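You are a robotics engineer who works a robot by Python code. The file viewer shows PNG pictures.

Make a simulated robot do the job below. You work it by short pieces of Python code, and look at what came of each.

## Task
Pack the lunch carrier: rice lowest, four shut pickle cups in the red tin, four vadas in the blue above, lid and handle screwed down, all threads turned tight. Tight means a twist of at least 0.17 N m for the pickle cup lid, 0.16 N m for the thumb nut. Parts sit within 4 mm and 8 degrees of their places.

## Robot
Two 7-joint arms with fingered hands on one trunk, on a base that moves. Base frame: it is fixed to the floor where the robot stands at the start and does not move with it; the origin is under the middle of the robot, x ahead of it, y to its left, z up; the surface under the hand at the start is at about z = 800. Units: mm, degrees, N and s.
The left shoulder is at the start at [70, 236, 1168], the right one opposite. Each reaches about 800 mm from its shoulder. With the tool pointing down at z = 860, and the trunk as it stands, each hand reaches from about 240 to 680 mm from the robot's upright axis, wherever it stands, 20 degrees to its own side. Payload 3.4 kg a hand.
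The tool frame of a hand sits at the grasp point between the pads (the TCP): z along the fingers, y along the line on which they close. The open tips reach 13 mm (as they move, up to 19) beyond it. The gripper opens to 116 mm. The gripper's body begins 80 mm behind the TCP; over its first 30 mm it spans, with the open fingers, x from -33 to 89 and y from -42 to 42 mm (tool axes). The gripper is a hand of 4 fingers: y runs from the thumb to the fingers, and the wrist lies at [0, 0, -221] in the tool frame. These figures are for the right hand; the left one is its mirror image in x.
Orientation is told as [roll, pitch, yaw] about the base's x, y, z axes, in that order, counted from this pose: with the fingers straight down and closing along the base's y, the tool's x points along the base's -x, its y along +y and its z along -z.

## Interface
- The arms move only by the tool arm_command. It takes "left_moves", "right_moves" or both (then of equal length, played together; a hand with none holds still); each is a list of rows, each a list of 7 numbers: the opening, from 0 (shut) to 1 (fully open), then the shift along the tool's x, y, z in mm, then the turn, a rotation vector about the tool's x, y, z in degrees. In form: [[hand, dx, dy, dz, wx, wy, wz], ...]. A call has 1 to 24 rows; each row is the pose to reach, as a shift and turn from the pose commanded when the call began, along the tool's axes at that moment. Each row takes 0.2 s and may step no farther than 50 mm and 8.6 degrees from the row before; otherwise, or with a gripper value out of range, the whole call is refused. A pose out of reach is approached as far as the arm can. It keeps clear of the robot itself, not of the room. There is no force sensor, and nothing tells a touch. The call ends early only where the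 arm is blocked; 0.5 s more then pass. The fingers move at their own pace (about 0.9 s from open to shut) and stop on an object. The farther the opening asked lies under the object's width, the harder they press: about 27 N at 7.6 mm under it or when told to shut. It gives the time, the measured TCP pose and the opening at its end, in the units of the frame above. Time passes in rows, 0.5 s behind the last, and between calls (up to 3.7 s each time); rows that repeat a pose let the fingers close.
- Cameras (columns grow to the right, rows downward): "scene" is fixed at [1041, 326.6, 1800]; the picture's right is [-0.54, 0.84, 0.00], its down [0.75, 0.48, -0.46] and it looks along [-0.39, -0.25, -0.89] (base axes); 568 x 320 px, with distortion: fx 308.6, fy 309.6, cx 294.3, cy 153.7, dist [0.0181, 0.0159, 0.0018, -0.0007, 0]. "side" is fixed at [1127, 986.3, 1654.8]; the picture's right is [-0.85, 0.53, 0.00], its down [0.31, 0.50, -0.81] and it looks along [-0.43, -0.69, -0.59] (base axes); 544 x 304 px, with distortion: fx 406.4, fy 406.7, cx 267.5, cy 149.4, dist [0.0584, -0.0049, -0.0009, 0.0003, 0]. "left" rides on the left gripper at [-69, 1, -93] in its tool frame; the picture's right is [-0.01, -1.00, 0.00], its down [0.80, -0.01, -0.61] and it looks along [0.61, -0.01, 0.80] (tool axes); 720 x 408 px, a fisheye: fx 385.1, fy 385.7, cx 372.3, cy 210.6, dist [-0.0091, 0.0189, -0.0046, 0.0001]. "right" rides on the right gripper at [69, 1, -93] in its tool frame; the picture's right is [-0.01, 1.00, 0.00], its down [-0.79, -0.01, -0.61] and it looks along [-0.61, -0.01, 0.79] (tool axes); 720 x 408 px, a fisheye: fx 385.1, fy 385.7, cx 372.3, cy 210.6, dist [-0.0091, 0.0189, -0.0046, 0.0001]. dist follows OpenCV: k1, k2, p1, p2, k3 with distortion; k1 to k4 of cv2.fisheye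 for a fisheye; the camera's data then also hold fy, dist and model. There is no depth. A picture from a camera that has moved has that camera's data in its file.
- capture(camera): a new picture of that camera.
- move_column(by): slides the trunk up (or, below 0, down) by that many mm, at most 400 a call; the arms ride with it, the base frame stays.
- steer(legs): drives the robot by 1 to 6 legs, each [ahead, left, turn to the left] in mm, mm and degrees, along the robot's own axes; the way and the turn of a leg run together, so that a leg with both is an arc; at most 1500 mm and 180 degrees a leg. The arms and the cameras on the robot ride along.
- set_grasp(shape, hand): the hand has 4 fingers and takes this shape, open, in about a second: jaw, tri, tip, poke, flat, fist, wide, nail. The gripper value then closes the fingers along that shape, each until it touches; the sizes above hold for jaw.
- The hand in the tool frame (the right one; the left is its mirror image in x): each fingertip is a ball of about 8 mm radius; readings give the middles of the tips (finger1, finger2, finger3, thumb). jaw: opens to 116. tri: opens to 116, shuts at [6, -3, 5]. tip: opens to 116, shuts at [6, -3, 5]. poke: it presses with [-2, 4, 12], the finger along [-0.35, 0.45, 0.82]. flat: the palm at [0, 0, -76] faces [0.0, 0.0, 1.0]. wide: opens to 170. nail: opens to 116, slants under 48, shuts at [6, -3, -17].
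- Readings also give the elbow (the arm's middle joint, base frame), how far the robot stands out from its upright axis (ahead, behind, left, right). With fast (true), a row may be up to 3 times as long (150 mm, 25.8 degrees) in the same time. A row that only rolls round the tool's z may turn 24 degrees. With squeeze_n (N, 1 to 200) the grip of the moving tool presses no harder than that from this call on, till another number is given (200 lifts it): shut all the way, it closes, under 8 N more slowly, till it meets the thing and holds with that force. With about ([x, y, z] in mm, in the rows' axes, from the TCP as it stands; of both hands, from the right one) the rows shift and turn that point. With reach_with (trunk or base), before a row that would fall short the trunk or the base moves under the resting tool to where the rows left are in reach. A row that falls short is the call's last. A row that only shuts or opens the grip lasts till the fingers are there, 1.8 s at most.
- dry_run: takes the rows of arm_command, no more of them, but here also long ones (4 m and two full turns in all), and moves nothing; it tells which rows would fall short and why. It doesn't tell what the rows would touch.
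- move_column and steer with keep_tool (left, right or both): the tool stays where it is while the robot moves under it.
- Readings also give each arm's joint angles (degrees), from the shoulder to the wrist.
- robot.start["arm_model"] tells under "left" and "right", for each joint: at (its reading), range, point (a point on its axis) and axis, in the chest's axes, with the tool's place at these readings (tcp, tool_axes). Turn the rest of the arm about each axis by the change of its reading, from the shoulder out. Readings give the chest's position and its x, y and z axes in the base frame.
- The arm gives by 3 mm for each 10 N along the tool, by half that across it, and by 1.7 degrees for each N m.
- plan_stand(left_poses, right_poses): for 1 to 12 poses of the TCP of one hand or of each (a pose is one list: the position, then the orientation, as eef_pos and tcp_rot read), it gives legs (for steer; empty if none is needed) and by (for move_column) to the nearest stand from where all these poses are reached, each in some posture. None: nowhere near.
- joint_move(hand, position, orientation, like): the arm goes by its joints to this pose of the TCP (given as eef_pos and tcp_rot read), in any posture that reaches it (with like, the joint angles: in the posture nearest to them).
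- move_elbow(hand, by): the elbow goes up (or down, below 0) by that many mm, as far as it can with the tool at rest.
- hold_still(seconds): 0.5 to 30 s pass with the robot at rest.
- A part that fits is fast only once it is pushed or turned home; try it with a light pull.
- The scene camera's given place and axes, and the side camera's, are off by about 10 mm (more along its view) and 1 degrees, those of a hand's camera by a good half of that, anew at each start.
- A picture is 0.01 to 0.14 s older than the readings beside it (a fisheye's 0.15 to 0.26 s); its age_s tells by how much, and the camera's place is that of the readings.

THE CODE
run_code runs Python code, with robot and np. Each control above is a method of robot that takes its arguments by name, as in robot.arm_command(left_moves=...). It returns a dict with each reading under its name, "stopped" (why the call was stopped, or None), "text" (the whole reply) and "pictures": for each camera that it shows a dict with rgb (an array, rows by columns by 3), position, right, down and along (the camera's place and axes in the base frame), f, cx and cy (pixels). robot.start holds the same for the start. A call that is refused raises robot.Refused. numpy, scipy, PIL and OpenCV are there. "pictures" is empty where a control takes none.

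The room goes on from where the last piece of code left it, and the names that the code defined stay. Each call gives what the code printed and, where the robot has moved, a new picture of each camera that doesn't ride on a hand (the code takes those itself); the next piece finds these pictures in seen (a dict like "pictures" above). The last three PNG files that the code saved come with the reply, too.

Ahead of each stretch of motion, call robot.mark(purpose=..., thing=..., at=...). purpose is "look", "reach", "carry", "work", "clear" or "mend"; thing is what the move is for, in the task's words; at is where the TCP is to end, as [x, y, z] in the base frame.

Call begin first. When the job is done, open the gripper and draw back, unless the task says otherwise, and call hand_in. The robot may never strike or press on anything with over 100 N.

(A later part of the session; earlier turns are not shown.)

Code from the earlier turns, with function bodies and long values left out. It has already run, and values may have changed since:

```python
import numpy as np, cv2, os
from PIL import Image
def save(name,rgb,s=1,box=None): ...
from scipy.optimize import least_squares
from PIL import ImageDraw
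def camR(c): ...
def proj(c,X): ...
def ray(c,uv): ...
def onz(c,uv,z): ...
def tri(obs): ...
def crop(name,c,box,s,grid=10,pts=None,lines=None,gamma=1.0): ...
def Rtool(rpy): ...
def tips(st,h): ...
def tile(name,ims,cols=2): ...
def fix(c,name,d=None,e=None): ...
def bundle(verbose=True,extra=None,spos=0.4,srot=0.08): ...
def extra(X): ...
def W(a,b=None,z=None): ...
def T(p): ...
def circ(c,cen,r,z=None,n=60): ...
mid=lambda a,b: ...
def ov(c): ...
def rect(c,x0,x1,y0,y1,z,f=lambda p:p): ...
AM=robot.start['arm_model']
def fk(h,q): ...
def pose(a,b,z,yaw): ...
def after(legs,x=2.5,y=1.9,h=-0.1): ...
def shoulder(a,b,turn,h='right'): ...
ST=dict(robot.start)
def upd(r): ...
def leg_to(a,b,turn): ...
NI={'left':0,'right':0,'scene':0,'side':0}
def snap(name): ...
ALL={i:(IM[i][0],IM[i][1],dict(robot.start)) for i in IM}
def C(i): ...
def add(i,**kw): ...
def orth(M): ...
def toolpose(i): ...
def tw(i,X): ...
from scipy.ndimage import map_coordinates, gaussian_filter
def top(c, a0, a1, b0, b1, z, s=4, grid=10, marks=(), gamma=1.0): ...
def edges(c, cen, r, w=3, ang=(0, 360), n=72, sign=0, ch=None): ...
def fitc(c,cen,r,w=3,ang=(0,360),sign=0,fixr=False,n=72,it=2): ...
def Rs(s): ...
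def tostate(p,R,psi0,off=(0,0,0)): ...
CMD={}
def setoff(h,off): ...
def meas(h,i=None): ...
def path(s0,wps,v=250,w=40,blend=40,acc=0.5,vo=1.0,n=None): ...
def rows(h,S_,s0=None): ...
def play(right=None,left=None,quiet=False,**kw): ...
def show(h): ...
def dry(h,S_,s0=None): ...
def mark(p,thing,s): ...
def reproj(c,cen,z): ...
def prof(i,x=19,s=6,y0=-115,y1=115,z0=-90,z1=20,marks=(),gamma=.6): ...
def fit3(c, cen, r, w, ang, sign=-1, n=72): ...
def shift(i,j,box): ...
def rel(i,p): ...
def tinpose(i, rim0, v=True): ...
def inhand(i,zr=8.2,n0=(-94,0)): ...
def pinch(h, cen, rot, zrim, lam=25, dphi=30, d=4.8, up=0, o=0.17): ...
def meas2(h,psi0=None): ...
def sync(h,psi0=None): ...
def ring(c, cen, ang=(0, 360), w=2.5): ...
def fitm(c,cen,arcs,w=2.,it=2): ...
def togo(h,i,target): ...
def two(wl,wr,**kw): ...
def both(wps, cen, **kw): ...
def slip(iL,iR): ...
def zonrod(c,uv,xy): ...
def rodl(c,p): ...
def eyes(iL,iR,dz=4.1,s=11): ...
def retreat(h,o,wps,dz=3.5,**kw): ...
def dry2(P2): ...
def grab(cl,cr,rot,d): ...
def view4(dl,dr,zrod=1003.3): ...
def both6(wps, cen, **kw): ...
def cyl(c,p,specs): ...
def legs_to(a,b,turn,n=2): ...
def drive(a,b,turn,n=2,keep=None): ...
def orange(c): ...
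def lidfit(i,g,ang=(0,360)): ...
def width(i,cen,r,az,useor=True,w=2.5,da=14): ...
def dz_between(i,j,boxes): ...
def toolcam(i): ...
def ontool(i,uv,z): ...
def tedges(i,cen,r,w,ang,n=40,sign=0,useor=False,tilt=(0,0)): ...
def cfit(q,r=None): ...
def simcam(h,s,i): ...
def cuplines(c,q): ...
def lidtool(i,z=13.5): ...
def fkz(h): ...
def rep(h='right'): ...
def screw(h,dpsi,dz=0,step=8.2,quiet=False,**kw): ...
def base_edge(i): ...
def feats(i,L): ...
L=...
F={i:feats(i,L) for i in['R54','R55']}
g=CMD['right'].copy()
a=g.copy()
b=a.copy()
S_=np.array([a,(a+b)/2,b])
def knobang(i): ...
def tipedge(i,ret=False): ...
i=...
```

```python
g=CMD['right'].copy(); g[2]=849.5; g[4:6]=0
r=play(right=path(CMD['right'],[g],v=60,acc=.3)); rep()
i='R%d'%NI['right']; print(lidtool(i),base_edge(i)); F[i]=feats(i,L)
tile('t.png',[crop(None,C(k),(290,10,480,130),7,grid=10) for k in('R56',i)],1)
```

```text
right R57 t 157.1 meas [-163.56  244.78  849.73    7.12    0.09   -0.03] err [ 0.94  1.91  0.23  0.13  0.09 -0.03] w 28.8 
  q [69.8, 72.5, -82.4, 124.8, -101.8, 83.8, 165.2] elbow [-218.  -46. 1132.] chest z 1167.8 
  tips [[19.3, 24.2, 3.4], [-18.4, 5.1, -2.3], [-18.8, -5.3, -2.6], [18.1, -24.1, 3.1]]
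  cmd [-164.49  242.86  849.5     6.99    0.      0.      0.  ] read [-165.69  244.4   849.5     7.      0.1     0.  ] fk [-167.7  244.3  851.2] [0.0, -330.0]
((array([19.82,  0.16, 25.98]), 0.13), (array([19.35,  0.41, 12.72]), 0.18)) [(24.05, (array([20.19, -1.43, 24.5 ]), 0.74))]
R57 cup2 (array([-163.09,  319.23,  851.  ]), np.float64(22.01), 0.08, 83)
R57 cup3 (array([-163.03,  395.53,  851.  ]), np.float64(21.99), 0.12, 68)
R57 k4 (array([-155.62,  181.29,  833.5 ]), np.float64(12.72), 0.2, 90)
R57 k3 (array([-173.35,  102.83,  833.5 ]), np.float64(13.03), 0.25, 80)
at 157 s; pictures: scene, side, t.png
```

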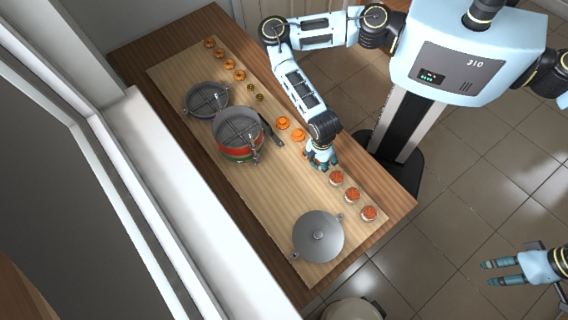

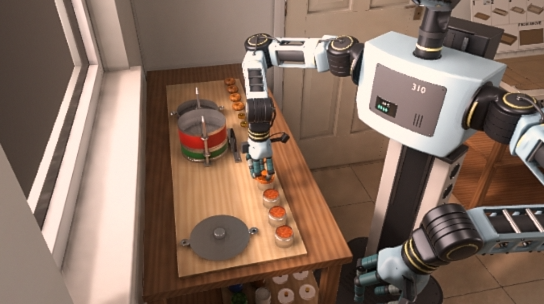

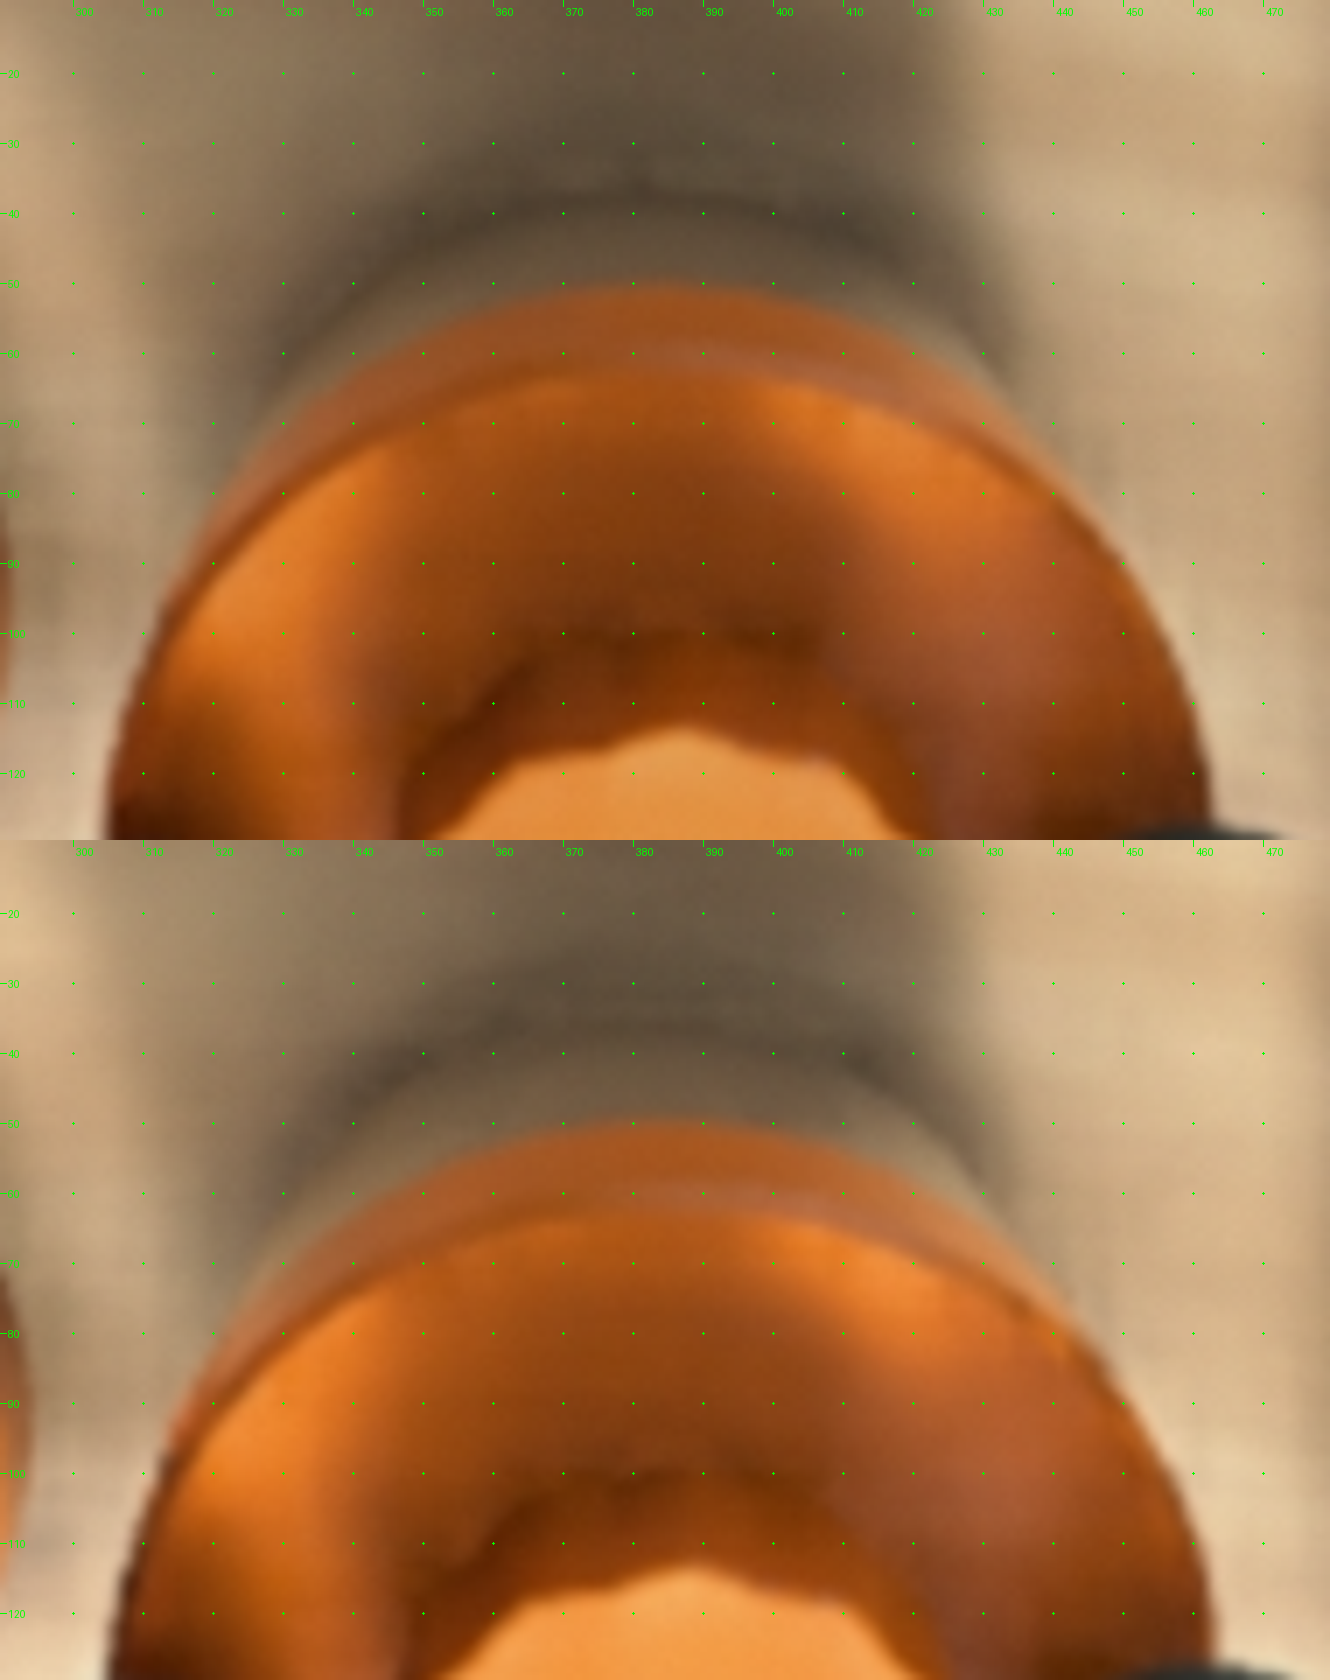

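```python
import matplotlib
matplotlib.use('Agg')
import matplotlib.pyplot as plt
def rprof(i,z,ang,rr):
    c,p,R=toolcam(i); t=np.radians(np.linspace(*ang,40))
    Pn=np.stack([20+np.outer(np.cos(t),rr),np.outer(np.sin(t),rr),np.full((40,len(rr)),z)],-1)
    uv=proj(c,p+Pn.reshape(-1,3)@R.T); g=c['rgb'].astype(float).mean(2)
    return map_coordinates(g,[uv[:,1],uv[:,0]],order=3).reshape(40,-1).mean(0)
rr=np.arange(20,29,.05); fig,ax=plt.subplots(1,3,figsize=(15,6))
for a,ang in zip(ax,[(-45,-20),(-15,15),(20,45)]):
    for i in['R52','R54','R55','R56','R57']:
        p=rprof(i,57,ang,rr); a.plot(rr,p/p[-20:].mean(),label=i)
    a.legend(); a.grid(); a.set_title(str(ang))
plt.savefig('t.png',dpi=90)
```

```text
Traceback (most recent call last):
  File "code89", line 1, in <module>
    import matplotlib
ModuleNotFoundError: No module named 'matplotlib'
at 157 s; pictures: none, as the robot has not moved
```

```python
def rprof(i,z,ang,rr):
    c,p,R=toolcam(i); t=np.radians(np.linspace(*ang,40))
    Pn=np.stack([20+np.outer(np.cos(t),rr),np.outer(np.sin(t),rr),np.full((40,len(rr)),z)],-1)
    uv=proj(c,p+Pn.reshape(-1,3)@R.T); g=c['rgb'].astype(float).mean(2)
    return map_coordinates(g,[uv[:,1],uv[:,0]],order=3).reshape(40,-1).mean(0)
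rr=np.arange(21,28.1,.4); print('   ',rr.round(1))
for ang in [(-45,-20),(-15,15),(20,45)]:
    print(ang)
    for i in['R52','R54','R55','R56','R57']:
        print(i,rprof(i,57,ang,rr).round(0).astype(int))
def stretch(i,box,s):
    g=ALL[i][1]['rgb'][box[1]:box[3],box[0]:box[2]].astype(np.float32).mean(2); g=g-gaussian_filter(g,4); g=np.clip(128+g*14,0,255).astype(np.uint8)
    return Image.fromarray(g).resize((g.shape[1]*s,g.shape[0]*s),Image.BICUBIC).convert('RGB')
tile('t.png',[stretch(k,(310,15,460,85),5) for k in('R52','R54','R55','R56','R57')],2)
```

```text
[21.  21.4 21.8 22.2 22.6 23.  23.4 23.8 24.2 24.6 25.  25.4 25.8 26.2 26.6 27.  27.4 27.8]
(-45, -20)
R52 [107 105 103 100  95  91  85  80  77  75  76  78  79  81  83  85  86  89]
R54 [141 139 136 133 129 124 120 121 130 137 140 141 141 142 144 145 147 148]
R55 [105 102  98  95  91  87  84  83  84  87  89  91  93  96 100 102 106 108]
R56 [82 79 76 74 71 68 66 67 69 72 73 75 77 79 81 84 87 89]
R57 [95 93 91 89 86 84 81 79 75 73 74 76 78 81 83 86 89 92]
(-15, 15)
R52 [132 129 125 121 116 112 109 106 104 101  99 101 104 108 112 117 123 128]
R54 [135 132 129 125 121 116 115 122 135 142 143 143 142 141 142 142 143 143]
R55 [91 89 85 82 79 77 77 80 85 87 88 88 88 89 90 90 91 92]
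R56 [75 73 70 67 65 64 67 71 73 74 75 74 74 74 75 76 77 77]
R57 [85 84 82 79 77 75 73 74 76 78 78 77 77 78 79 79 79 81]
(20, 45)
R52 [163 162 160 157 153 148 142 138 142 150 156 159 161 162 164 166 168 170]
R54 [140 138 135 132 128 122 118 121 129 136 138 139 139 141 141 142 143 144]
R55 [97 95 93 91 88 84 81 81 83 85 88 89 90 91 92 94 96 98]
R56 [88 86 85 83 80 76 74 73 73 74 76 78 79 81 82 85 88 91]
R57 [102 102 101 100  98  96  94  90  85  81  81  83  85  88  90  92  96 100]
at 157 s; pictures: t.png
```

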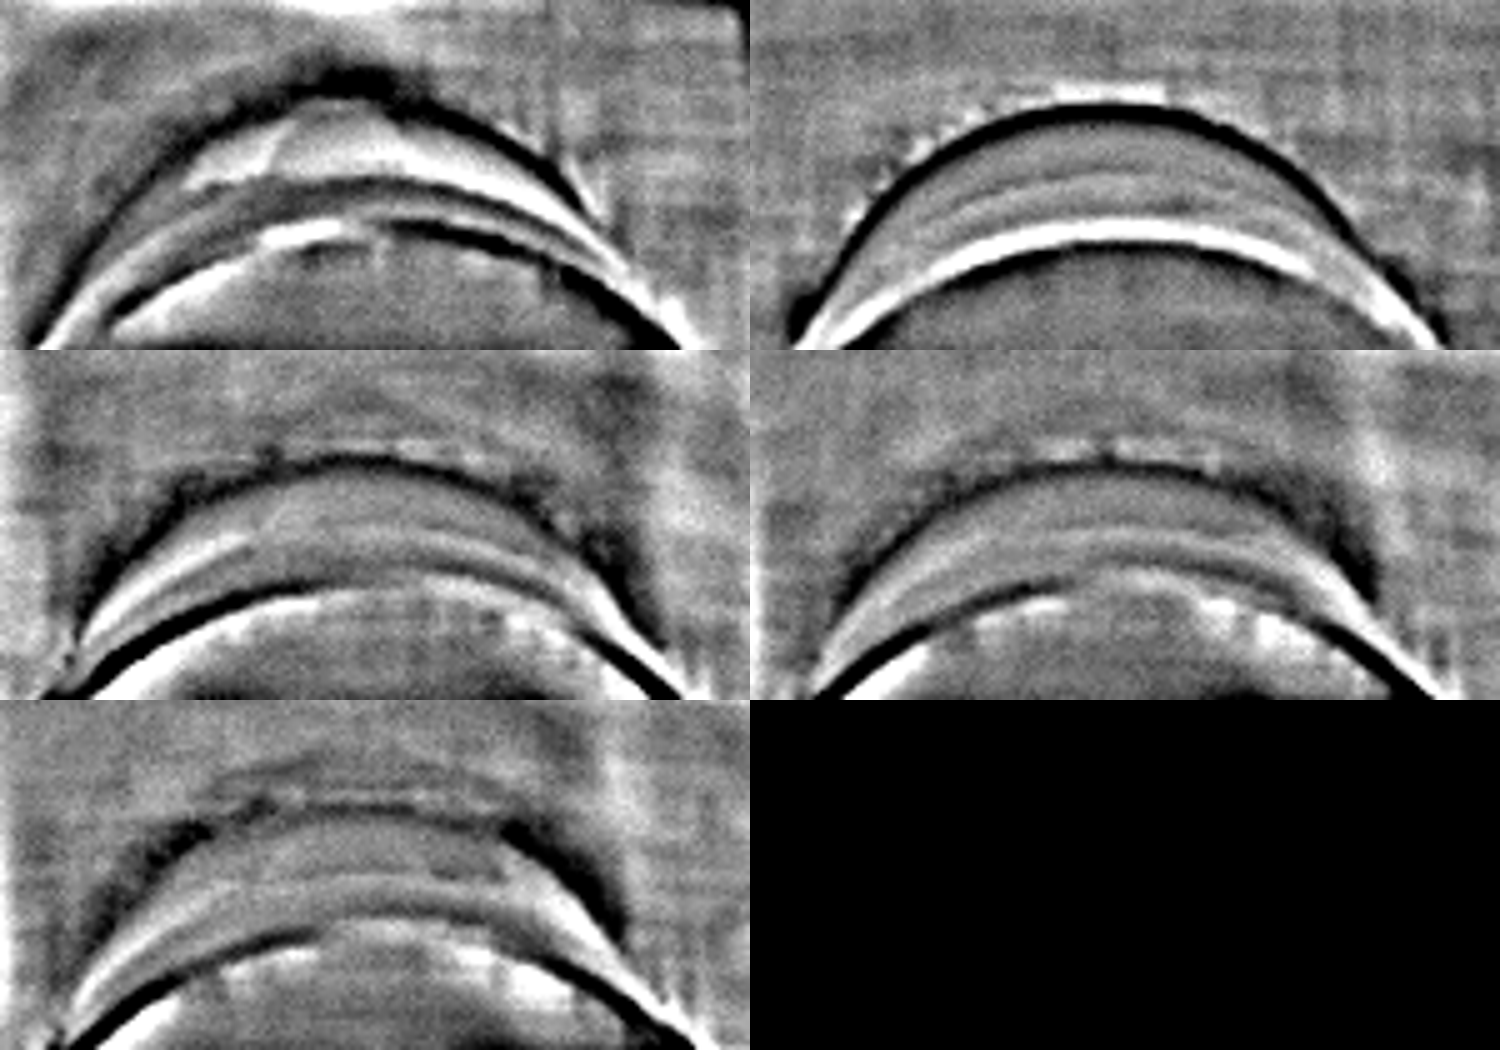

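```python
setoff('left',(-19,0,5)); print(CMD['left'],ST['left_joint angles'],AM['left']['range'])
HP=np.array([-170,275,975.])   # lid's lower edge at the hand-over
def lgrip(hp,head,back=0,o=0.0,pitch=8,dz=-15):
    d=np.array([np.cos(np.radians(head))*np.cos(np.radians(pitch)),np.sin(np.radians(head))*np.cos(np.radians(pitch)),np.sin(np.radians(pitch))])
    return np.r_[np.array(hp[:3])+[0,0,dz]-back*d,head,0,-90-pitch,o]
for head in(10,-15,-40,-65,-90):
    P2=two([lgrip(HP,head,80,.65),lgrip(HP,head,0,.65)],[[None,None,900,60],[*HP,325]],w=41,blend=20)
    N=len(P2['left']); idx=np.unique(np.linspace(0,N-1,24).round().astype(int))
    t=robot.dry_run(**{k+'_moves':rows(k,P2[k][idx]) for k in P2})['text']; print(head,N,t[:600]); print()
```

```text
[-235.86  783.67  975.89   60.74   24.32    1.43    0.2 ] [82.8, 58.7, -77.7, 91.8, -81.4, 75.0, -27.4] [[-66.0, 170.0], [-23.0, 147.0], [-147.0, 147.0], [2.0, 144.0], [-164.0, 164.0], [-115.0, 115.0], [-172.0, 172.0]]
10 42 left hand would fall short: row 15, 16, 17, 18, 19, 20, 21, 22, 23, 24 (row 15: the arm would meet the robot's body; short by 5.0 mm and 1.0 degrees; the last pose is in reach with the trunk moved by -350.0 mm; with reach_with the robot looks for a place from which the rows are in reach)
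left fingertips at the last pose, as now bent (base frame): [[625.0, 220.0, 958.0], [629.0, 219.0, 921.0], [624.0, 181.0, 921.0], [618.0, 183.0, 957.0]]
right fingertips at the last pose, as now bent (base frame): [[642.0, 215.0, 993.0], [649.0, 173.0, 999.0], [641.0, 167.0, 999.0], [604.0, 186.0, 993.0]]

-15 42 left hand would fall short: row 16, 17, 18, 19, 20, 21, 22, 23, 24 (row 16: the arm would meet the robot's body; short by 12.0 mm and 3.0 degrees; the last pose is in reach with the trunk moved by -50.0 mm; with reach_with the robot looks for a place from which the rows are in reach)
left fingertips at the last pose, as now bent (base frame): [[632.0, 217.0, 958.0], [636.0, 215.0, 921.0], [615.0, 182.0, 921.0], [611.0, 186.0, 957.0]]
right fingertips at the last pose, as now bent (base frame): [[642.0, 215.0, 993.0], [649.0, 173.0, 999.0], [641.0, 167.0, 999.0], [604.0, 186.0, 993.0]]

-40 42 left hand would fall short: row 14, 15, 16, 17 (row 14: joint 5 at its end (1 is at the shoulder); short by 24.0 mm and 7.0 degrees; another posture of the arm reaches the last pose; with reach_with the robot looks for a place from which the rows are in reach)
left fingertips at the last pose, as now bent (base frame): [[638.0, 211.0, 958.0], [640.0, 208.0, 921.0], [607.0, 186.0, 921.0], [605.0, 192.0, 957.0]]
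right fingertips at the last pose, as now bent (base frame): [[642.0, 215.0, 993.0], [649.0, 173.0, 999.0], [641.0, 167.0, 999.0], [604.0, 186.0, 993.0]]

-65 42 every row is in reach
left fingertips at the last pose, as now bent (base frame): [[641.0, 203.0, 958.0], [641.0, 199.0, 921.0], [603.0, 194.0, 921.0], [603.0, 200.0, 957.0]]
right fingertips at the last pose, as now bent (base frame): [[642.0, 215.0, 993.0], [649.0, 173.0, 999.0], [641.0, 167.0, 999.0], [604.0, 186.0, 993.0]]

-90 42 left hand would fall short: row 20, 21, 22, 23, 24 (row 20: joint 7 at its end (1 is at the shoulder); short by 6.0 mm and 2.0 degrees; another posture of the arm reaches the last pose; with reach_with the robot looks for a place from which the rows are in reach)
left fingertips at the last pose, as now bent (base frame): [[640.0, 195.0, 958.0], [638.0, 191.0, 921.0], [601.0, 203.0, 921.0], [604.0, 208.0, 957.0]]
right fingertips at the last pose, as now bent (base frame): [[642.0, 215.0, 993.0], [649.0, 173.0, 999.0], [641.0, 167.0, 999.0], [604.0, 186.0, 993.0]]
at 157 s; pictures: scene, side
```

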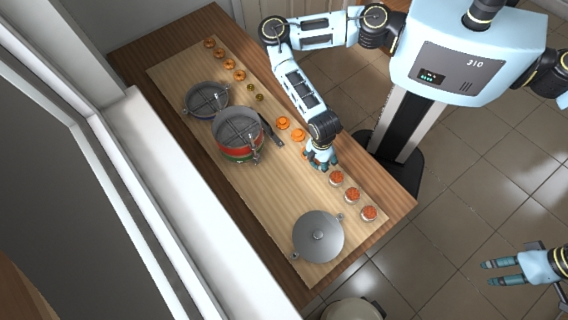

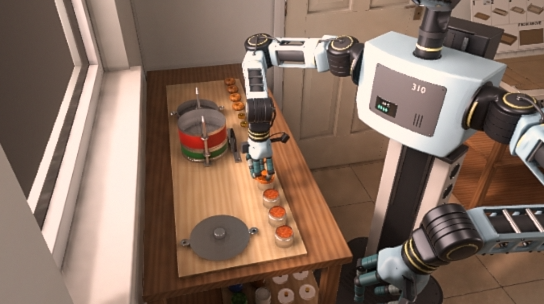

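```python
HEAD=-62
wl=[lgrip(HP,HEAD,65,.62)]; wr=[[*HP,325,0,0]]
P2=two(wl,wr,w=75,v=250)
print(len(P2['left'])); ok=dry2(P2)
mark('carry','pickle cup, to the left hand to tighten its lid',HP)
if ok:
    r=play(**P2,fast=True); rep()
    save('l.png',C('L%d'%NI['left'])['rgb'],2); save('r.png',C('R%d'%NI['right'])['rgb'],2)
```

```text
24
dry every row is in reach
right R58 t 163.4 meas [-169.21  275.83  974.24  324.82    0.03   -0.04] err [ 0.79  0.83 -0.76 -0.18  0.03 -0.04] w 28.7 
  q [86.7, 69.4, -76.6, 126.1, -84.9, 98.9, -148.1] elbow [-205.  -33. 1167.] chest z 1169.7 
  tips [[19.3, 24.2, 3.4], [-18.4, 5.1, -2.3], [-18.8, -5.3, -2.6], [18.0, -22.4, 4.3]]
left L24 t 163.4 meas [-201.52  333.64  949.54  -62.3     0.01  -97.67] err [-1.3   1.81 -1.41 -0.3   0.01  0.33] w 70.2 
  q [60.2, 23.2, -103.8, 90.3, -147.1, -34.3, -65.1] elbow [-511.  711. 1037.] chest z 1169.7 
  tips [[-18.3, 43.4, 4.8], [19.0, 44.2, 5.4], [19.6, -42.7, 4.7], [-19.1, -43.6, 4.2]]
  cmd [-170.  275.  975.  325.    0.    0.    0.] read [-169.48  275.98  975.7   324.7     0.      0.  ] fk [-172.1  275.5  974.9] [320.0, -20.0]
at 163 s; pictures: scene, side, l.png, r.png
```

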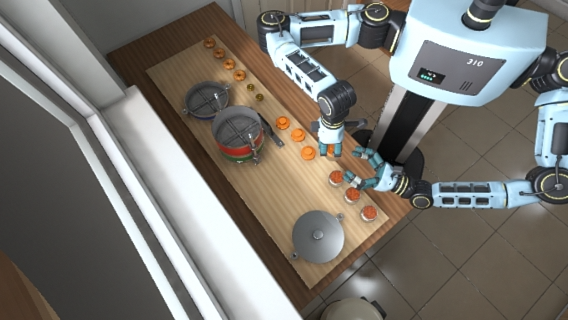

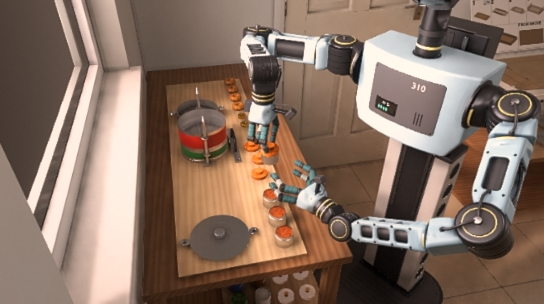

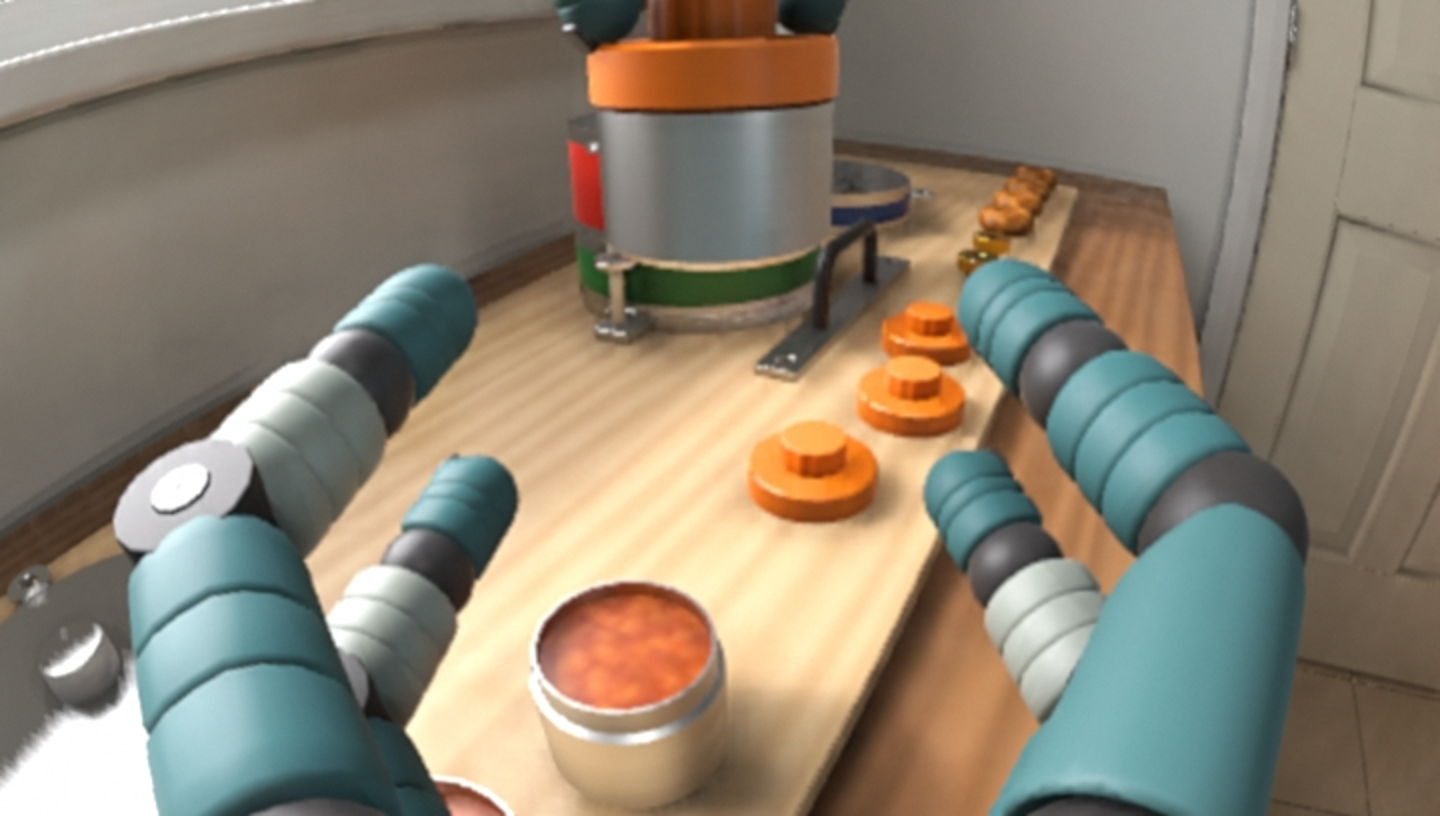

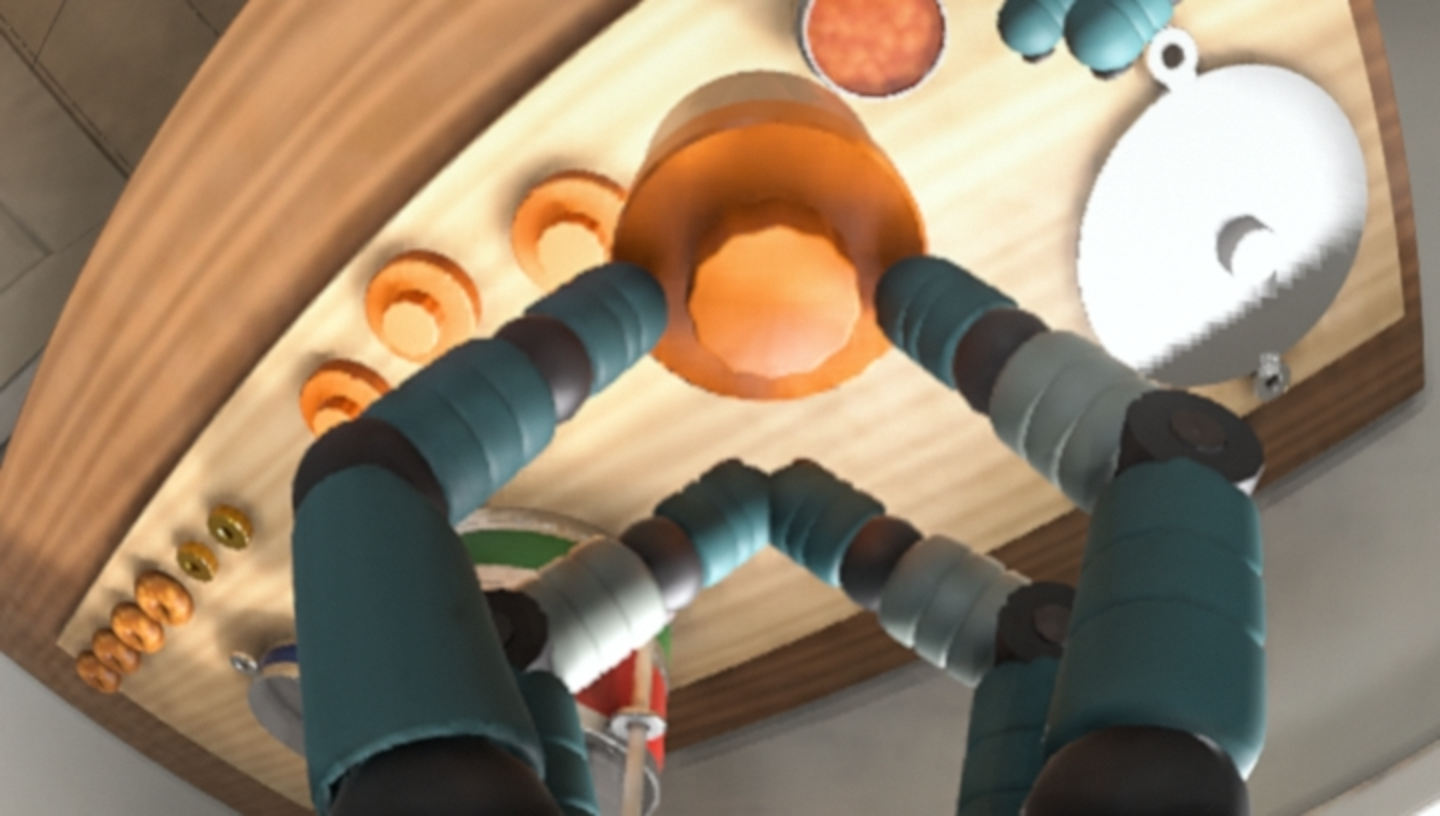

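```python
iL='L24'; c=C(iL)
def side(i,cen,az,s=8,w=50,z0=-45,z1=35,gamma=.7,grid=True):
    c=C(i); u=np.array([np.sin(np.radians(az)),-np.cos(np.radians(az))])
    Z,Y=np.meshgrid(np.arange(z1,z0,-1/s),np.arange(-w,w,1/s),indexing='ij')
    Pn=np.stack([cen[0]+Y.ravel()*u[0],cen[1]+Y.ravel()*u[1],cen[2]+Z.ravel()],1)
    uv=proj(c,W(Pn)).reshape(Y.shape+(2,)).astype(np.float32)
    rgb=cv2.remap(c['rgb'],uv[...,0],uv[...,1],cv2.INTER_CUBIC); rgb=(255*(rgb/255.)**gamma).astype(np.uint8)
    im=Image.fromarray(rgb); d=ImageDraw.Draw(im); f=lambda y,z:((y+w)*s,(z1-z)*s)
    if grid:
      for z in range(int(np.ceil(z0/5))*5,z1,5):
        d.text((2,f(0,z)[1]-5),str(z),fill=(255,0,0))
        for y in range(-w,w,5):
            a,b=f(y,z); d.ellipse([a-1,b-1,a+1,b+1],fill=(255,0,0))
            if z==int(np.ceil(z0/5))*5 and y%10==0: d.text((a-8,2),str(y),fill=(255,0,0))
    return im
m=meas('right','R58')[0]; print(T(np.array(c['position'])))
side(iL,m[:3],HEAD,s=13,w=50,z0=-45,z1=30).save('t.png')
crop('t2.png',c,(265,0,440,70),8,grid=0,gamma=.6)
print(lidtool('R58'),knobang('R58'))
```

```text
[-251.56  422.49  988.44]
((array([20.11,  0.19, 25.88]), 0.11), (array([19.72,  0.71, 12.62]), 0.17)) (np.float64(1.49), np.float64(0.138))
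at 163 s; pictures: t.png, t2.png
```

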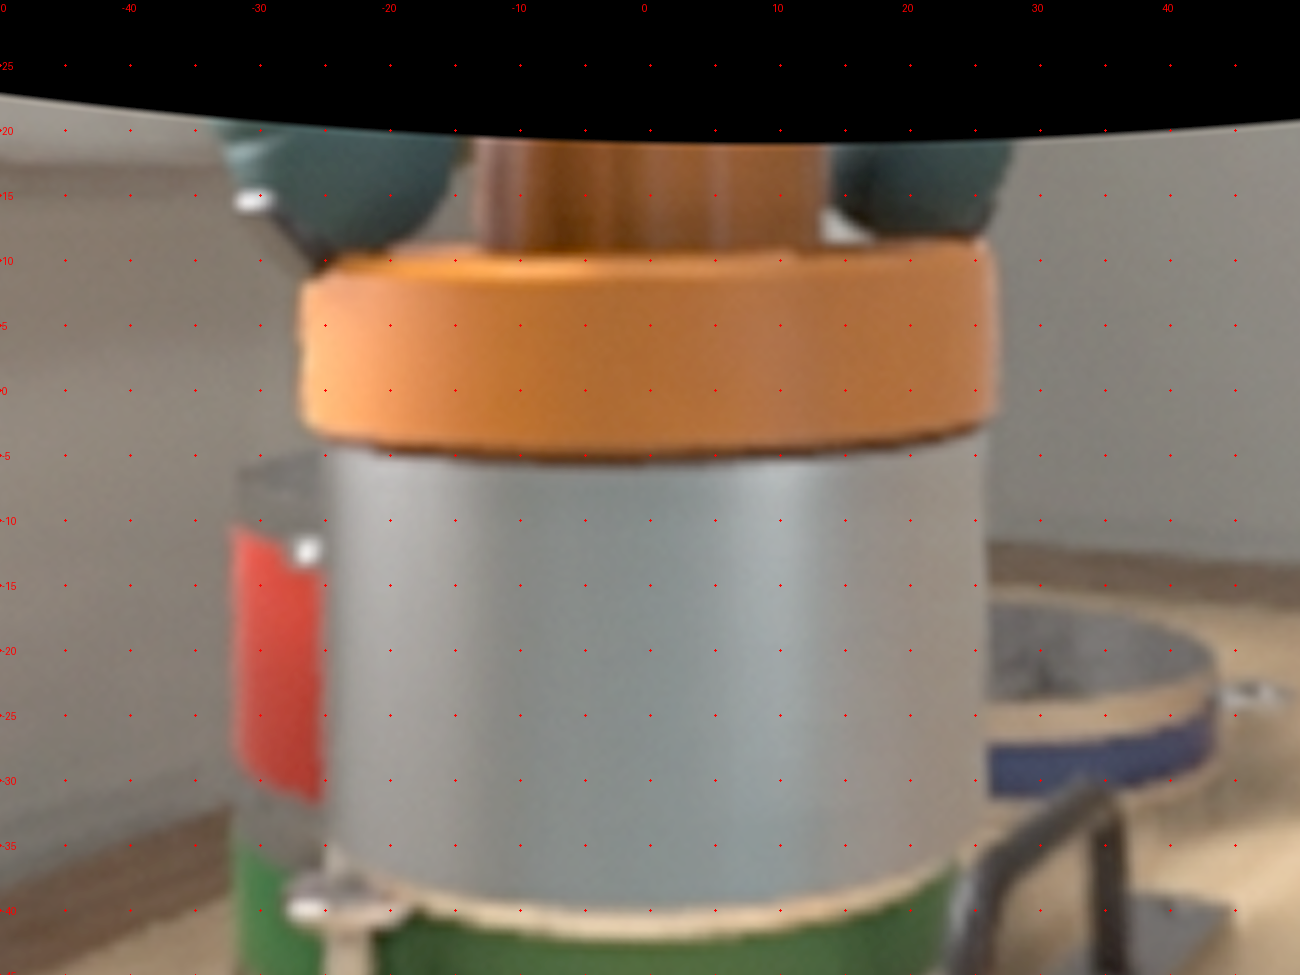

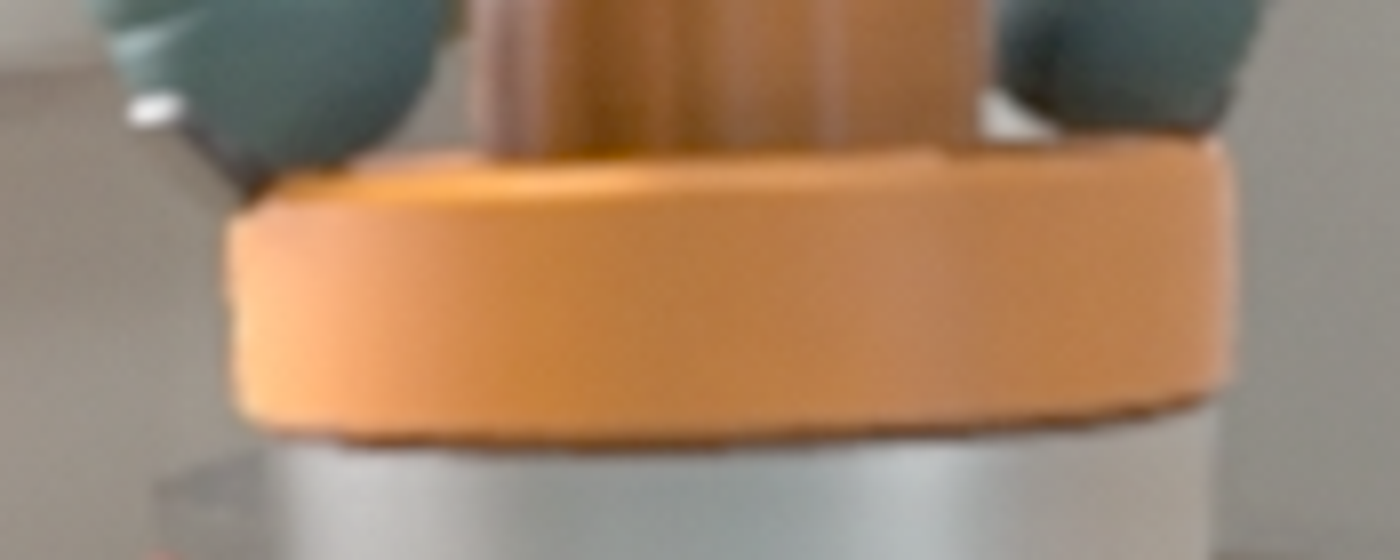

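```python
m=meas('right','R58')[0]
tl=togo('left','L24',lgrip(m,HEAD,0,.55,dz=-17.5)); tl[3:6]=CMD['left'][3:6]; print(tl)
S_=path(CMD['left'],[tl],v=110,acc=.4); g=S_[-1].copy(); g[6]=0
mark('reach','pickle cup',tl)
r=play(left=np.vstack([S_,g,g]))
show('right'); rep()
i0='R%d'%NI['right']; print(lidtool(i0),knobang(i0))
save('l.png',C('L%d'%NI['left'])['rgb'],2); save('r.png',C(i0)['rgb'],2)
```

```text
[-167.91  274.02  958.15  -62.      0.    -98.      0.55]
left L25 t 166.5 meas [-169.51  276.04  956.33  -61.87    0.09  -97.83] err [-1.59  2.03 -1.81  0.13  0.09  0.17] w 40.7 
  q [60.7, 11.1, -103.7, 82.1, -140.7, -31.3, -68.7] elbow [-474.  670. 1026.] chest z 1169.5 
  tips [[-19.7, 31.9, 5.3], [19.2, 18.9, 5.3], [19.1, -19.4, 4.9], [-17.8, -32.4, 5.0]]
right R59 t 166.5 meas [-169.17  275.74  974.24  324.82    0.03   -0.04] err [ 0.83  0.74 -0.76 -0.18  0.03 -0.04] w 28.7 
  q [86.8, 69.3, -76.6, 126.1, -84.9, 99.0, -148.1] elbow [-205.  -33. 1167.] chest z 1169.5 
  tips [[18.6, 23.1, 5.1], [-18.4, 5.1, -2.3], [-18.8, -5.3, -2.6], [18.0, -22.4, 4.3]]
  cmd [-170.  275.  975.  325.    0.    0.    0.] read [-169.45  275.88  975.7   324.7     0.      0.  ] fk [-171.9  275.4  975.1] [320.0, -20.0]
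((array([20.14,  0.53, 25.93]), 0.09), (array([19.78,  0.91, 12.62]), 0.17)) (np.float64(1.71), np.float64(0.133))
at 167 s; pictures: scene, side, l.png, r.png
```

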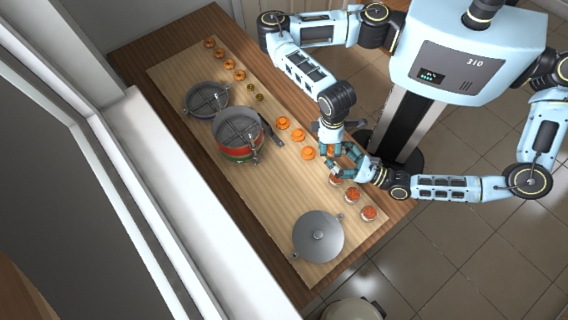

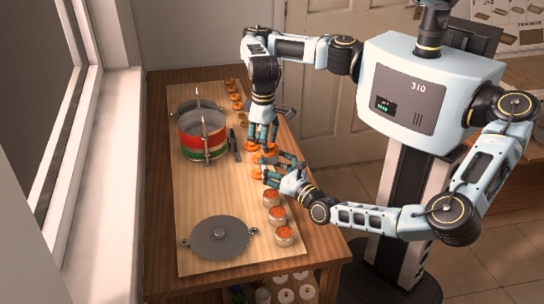

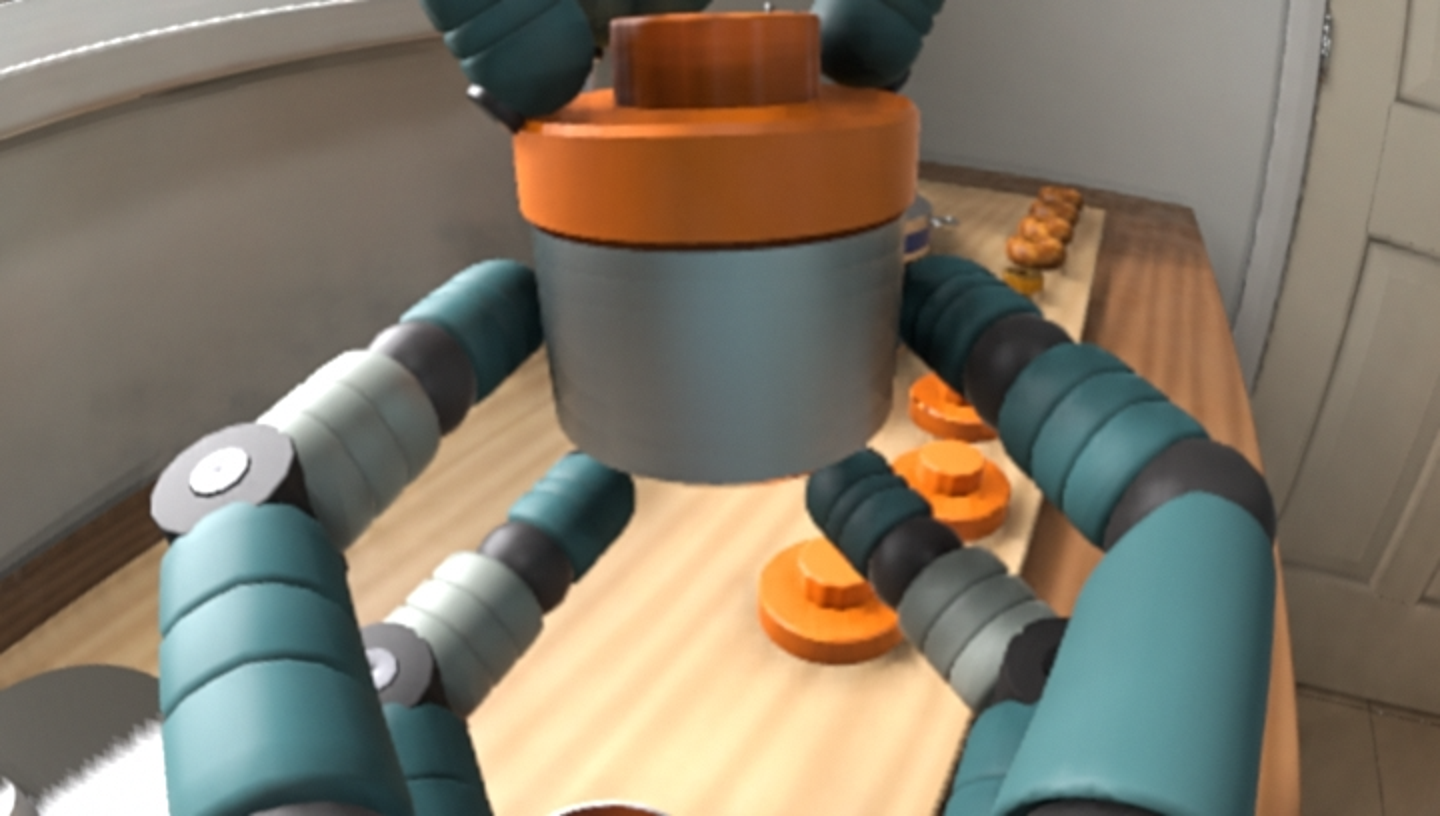

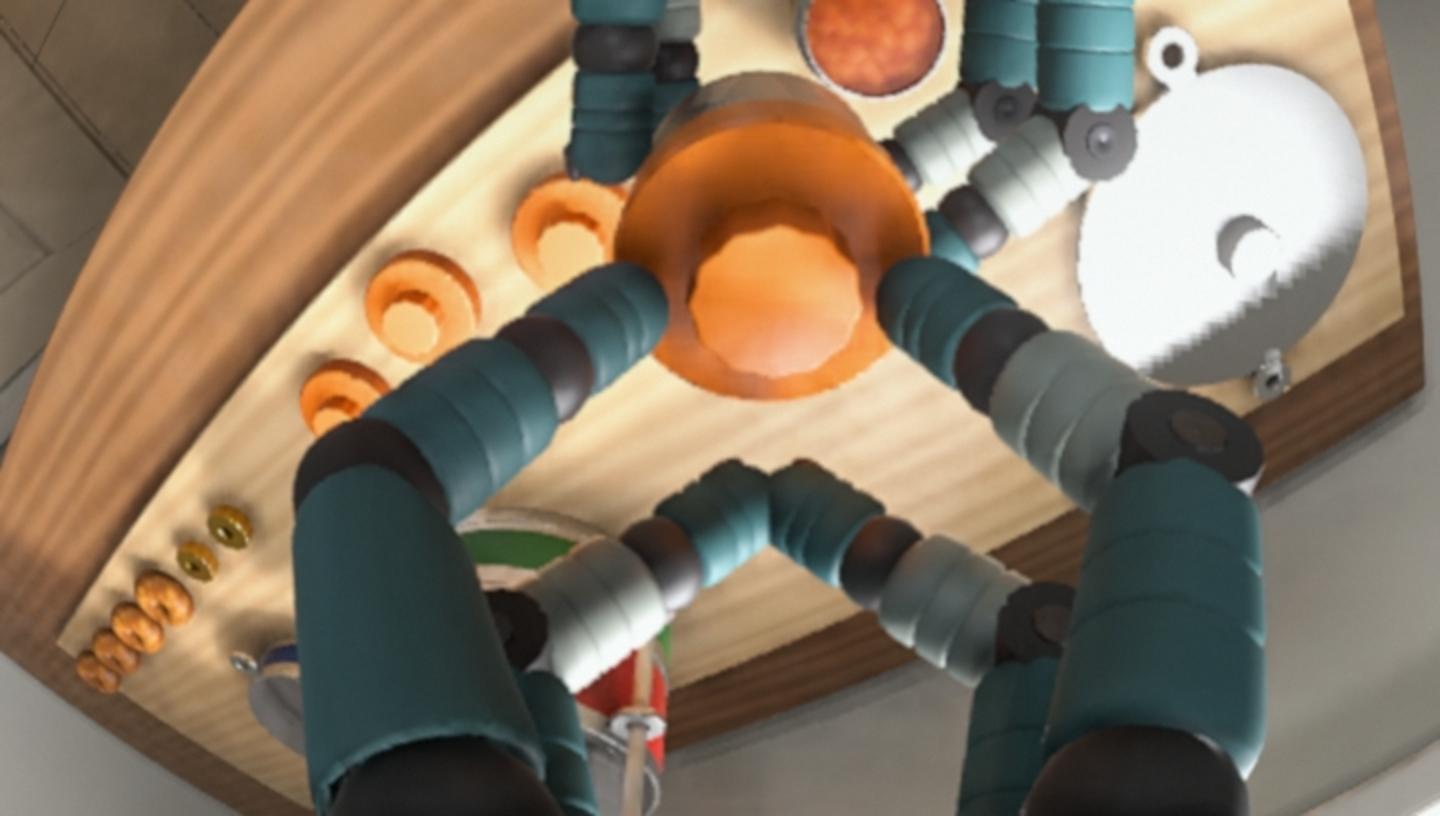

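```python
mark('work','pickle cup lid',CMD['right'])
g=CMD['right'].copy(); a=g.copy(); a[3]-=5; b=g.copy(); b[3]-=10
r=play(right=[a,b]); rep(); show('left')
i='R%d'%NI['right']; print(lidtool(i),knobang(i))
save('l.png',C('L%d'%NI['left'])['rgb'],2); save('r.png',C(i)['rgb'],2)
```

```text
right R60 t 167.7 meas [-170.84  275.55  973.84  315.16   -0.05    0.07] err [-0.84  0.55 -1.16  0.16 -0.05  0.07] w 28.7 
  q [86.6, 70.0, -76.2, 126.9, -84.8, 98.9, -138.4] elbow [-205.  -35. 1170.] chest z 1169.5 
  tips [[18.6, 23.1, 5.1], [-18.4, 5.1, -2.3], [-18.8, -5.3, -2.6], [18.0, -22.4, 4.3]]
  cmd [-170.  275.  975.  315.    0.    0.    0.] read [-170.46  276.56  974.94  315.2    -0.1     0.1 ] fk [-171.7  276.   975.8] [310.0, -30.0]
left L26 t 167.7 meas [-169.6   275.79  956.32  -61.92    0.08  -97.82] err [-1.69  1.78 -1.83  0.08  0.08  0.18] w 29.8 
  q [60.7, 11.1, -103.7, 82.1, -140.7, -31.3, -68.6] elbow [-475.  668. 1030.] chest z 1169.5 
  tips [[-18.2, 28.5, 4.9], [18.7, 5.8, 4.4], [18.6, -4.4, 4.4], [-18.1, -29.0, 3.8]]
((array([20.18,  0.47, 25.86]), 0.16), (array([19.79,  0.92, 12.61]), 0.18)) (np.float64(1.47), np.float64(0.14))
at 168 s; pictures: scene, side, l.png, r.png
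```

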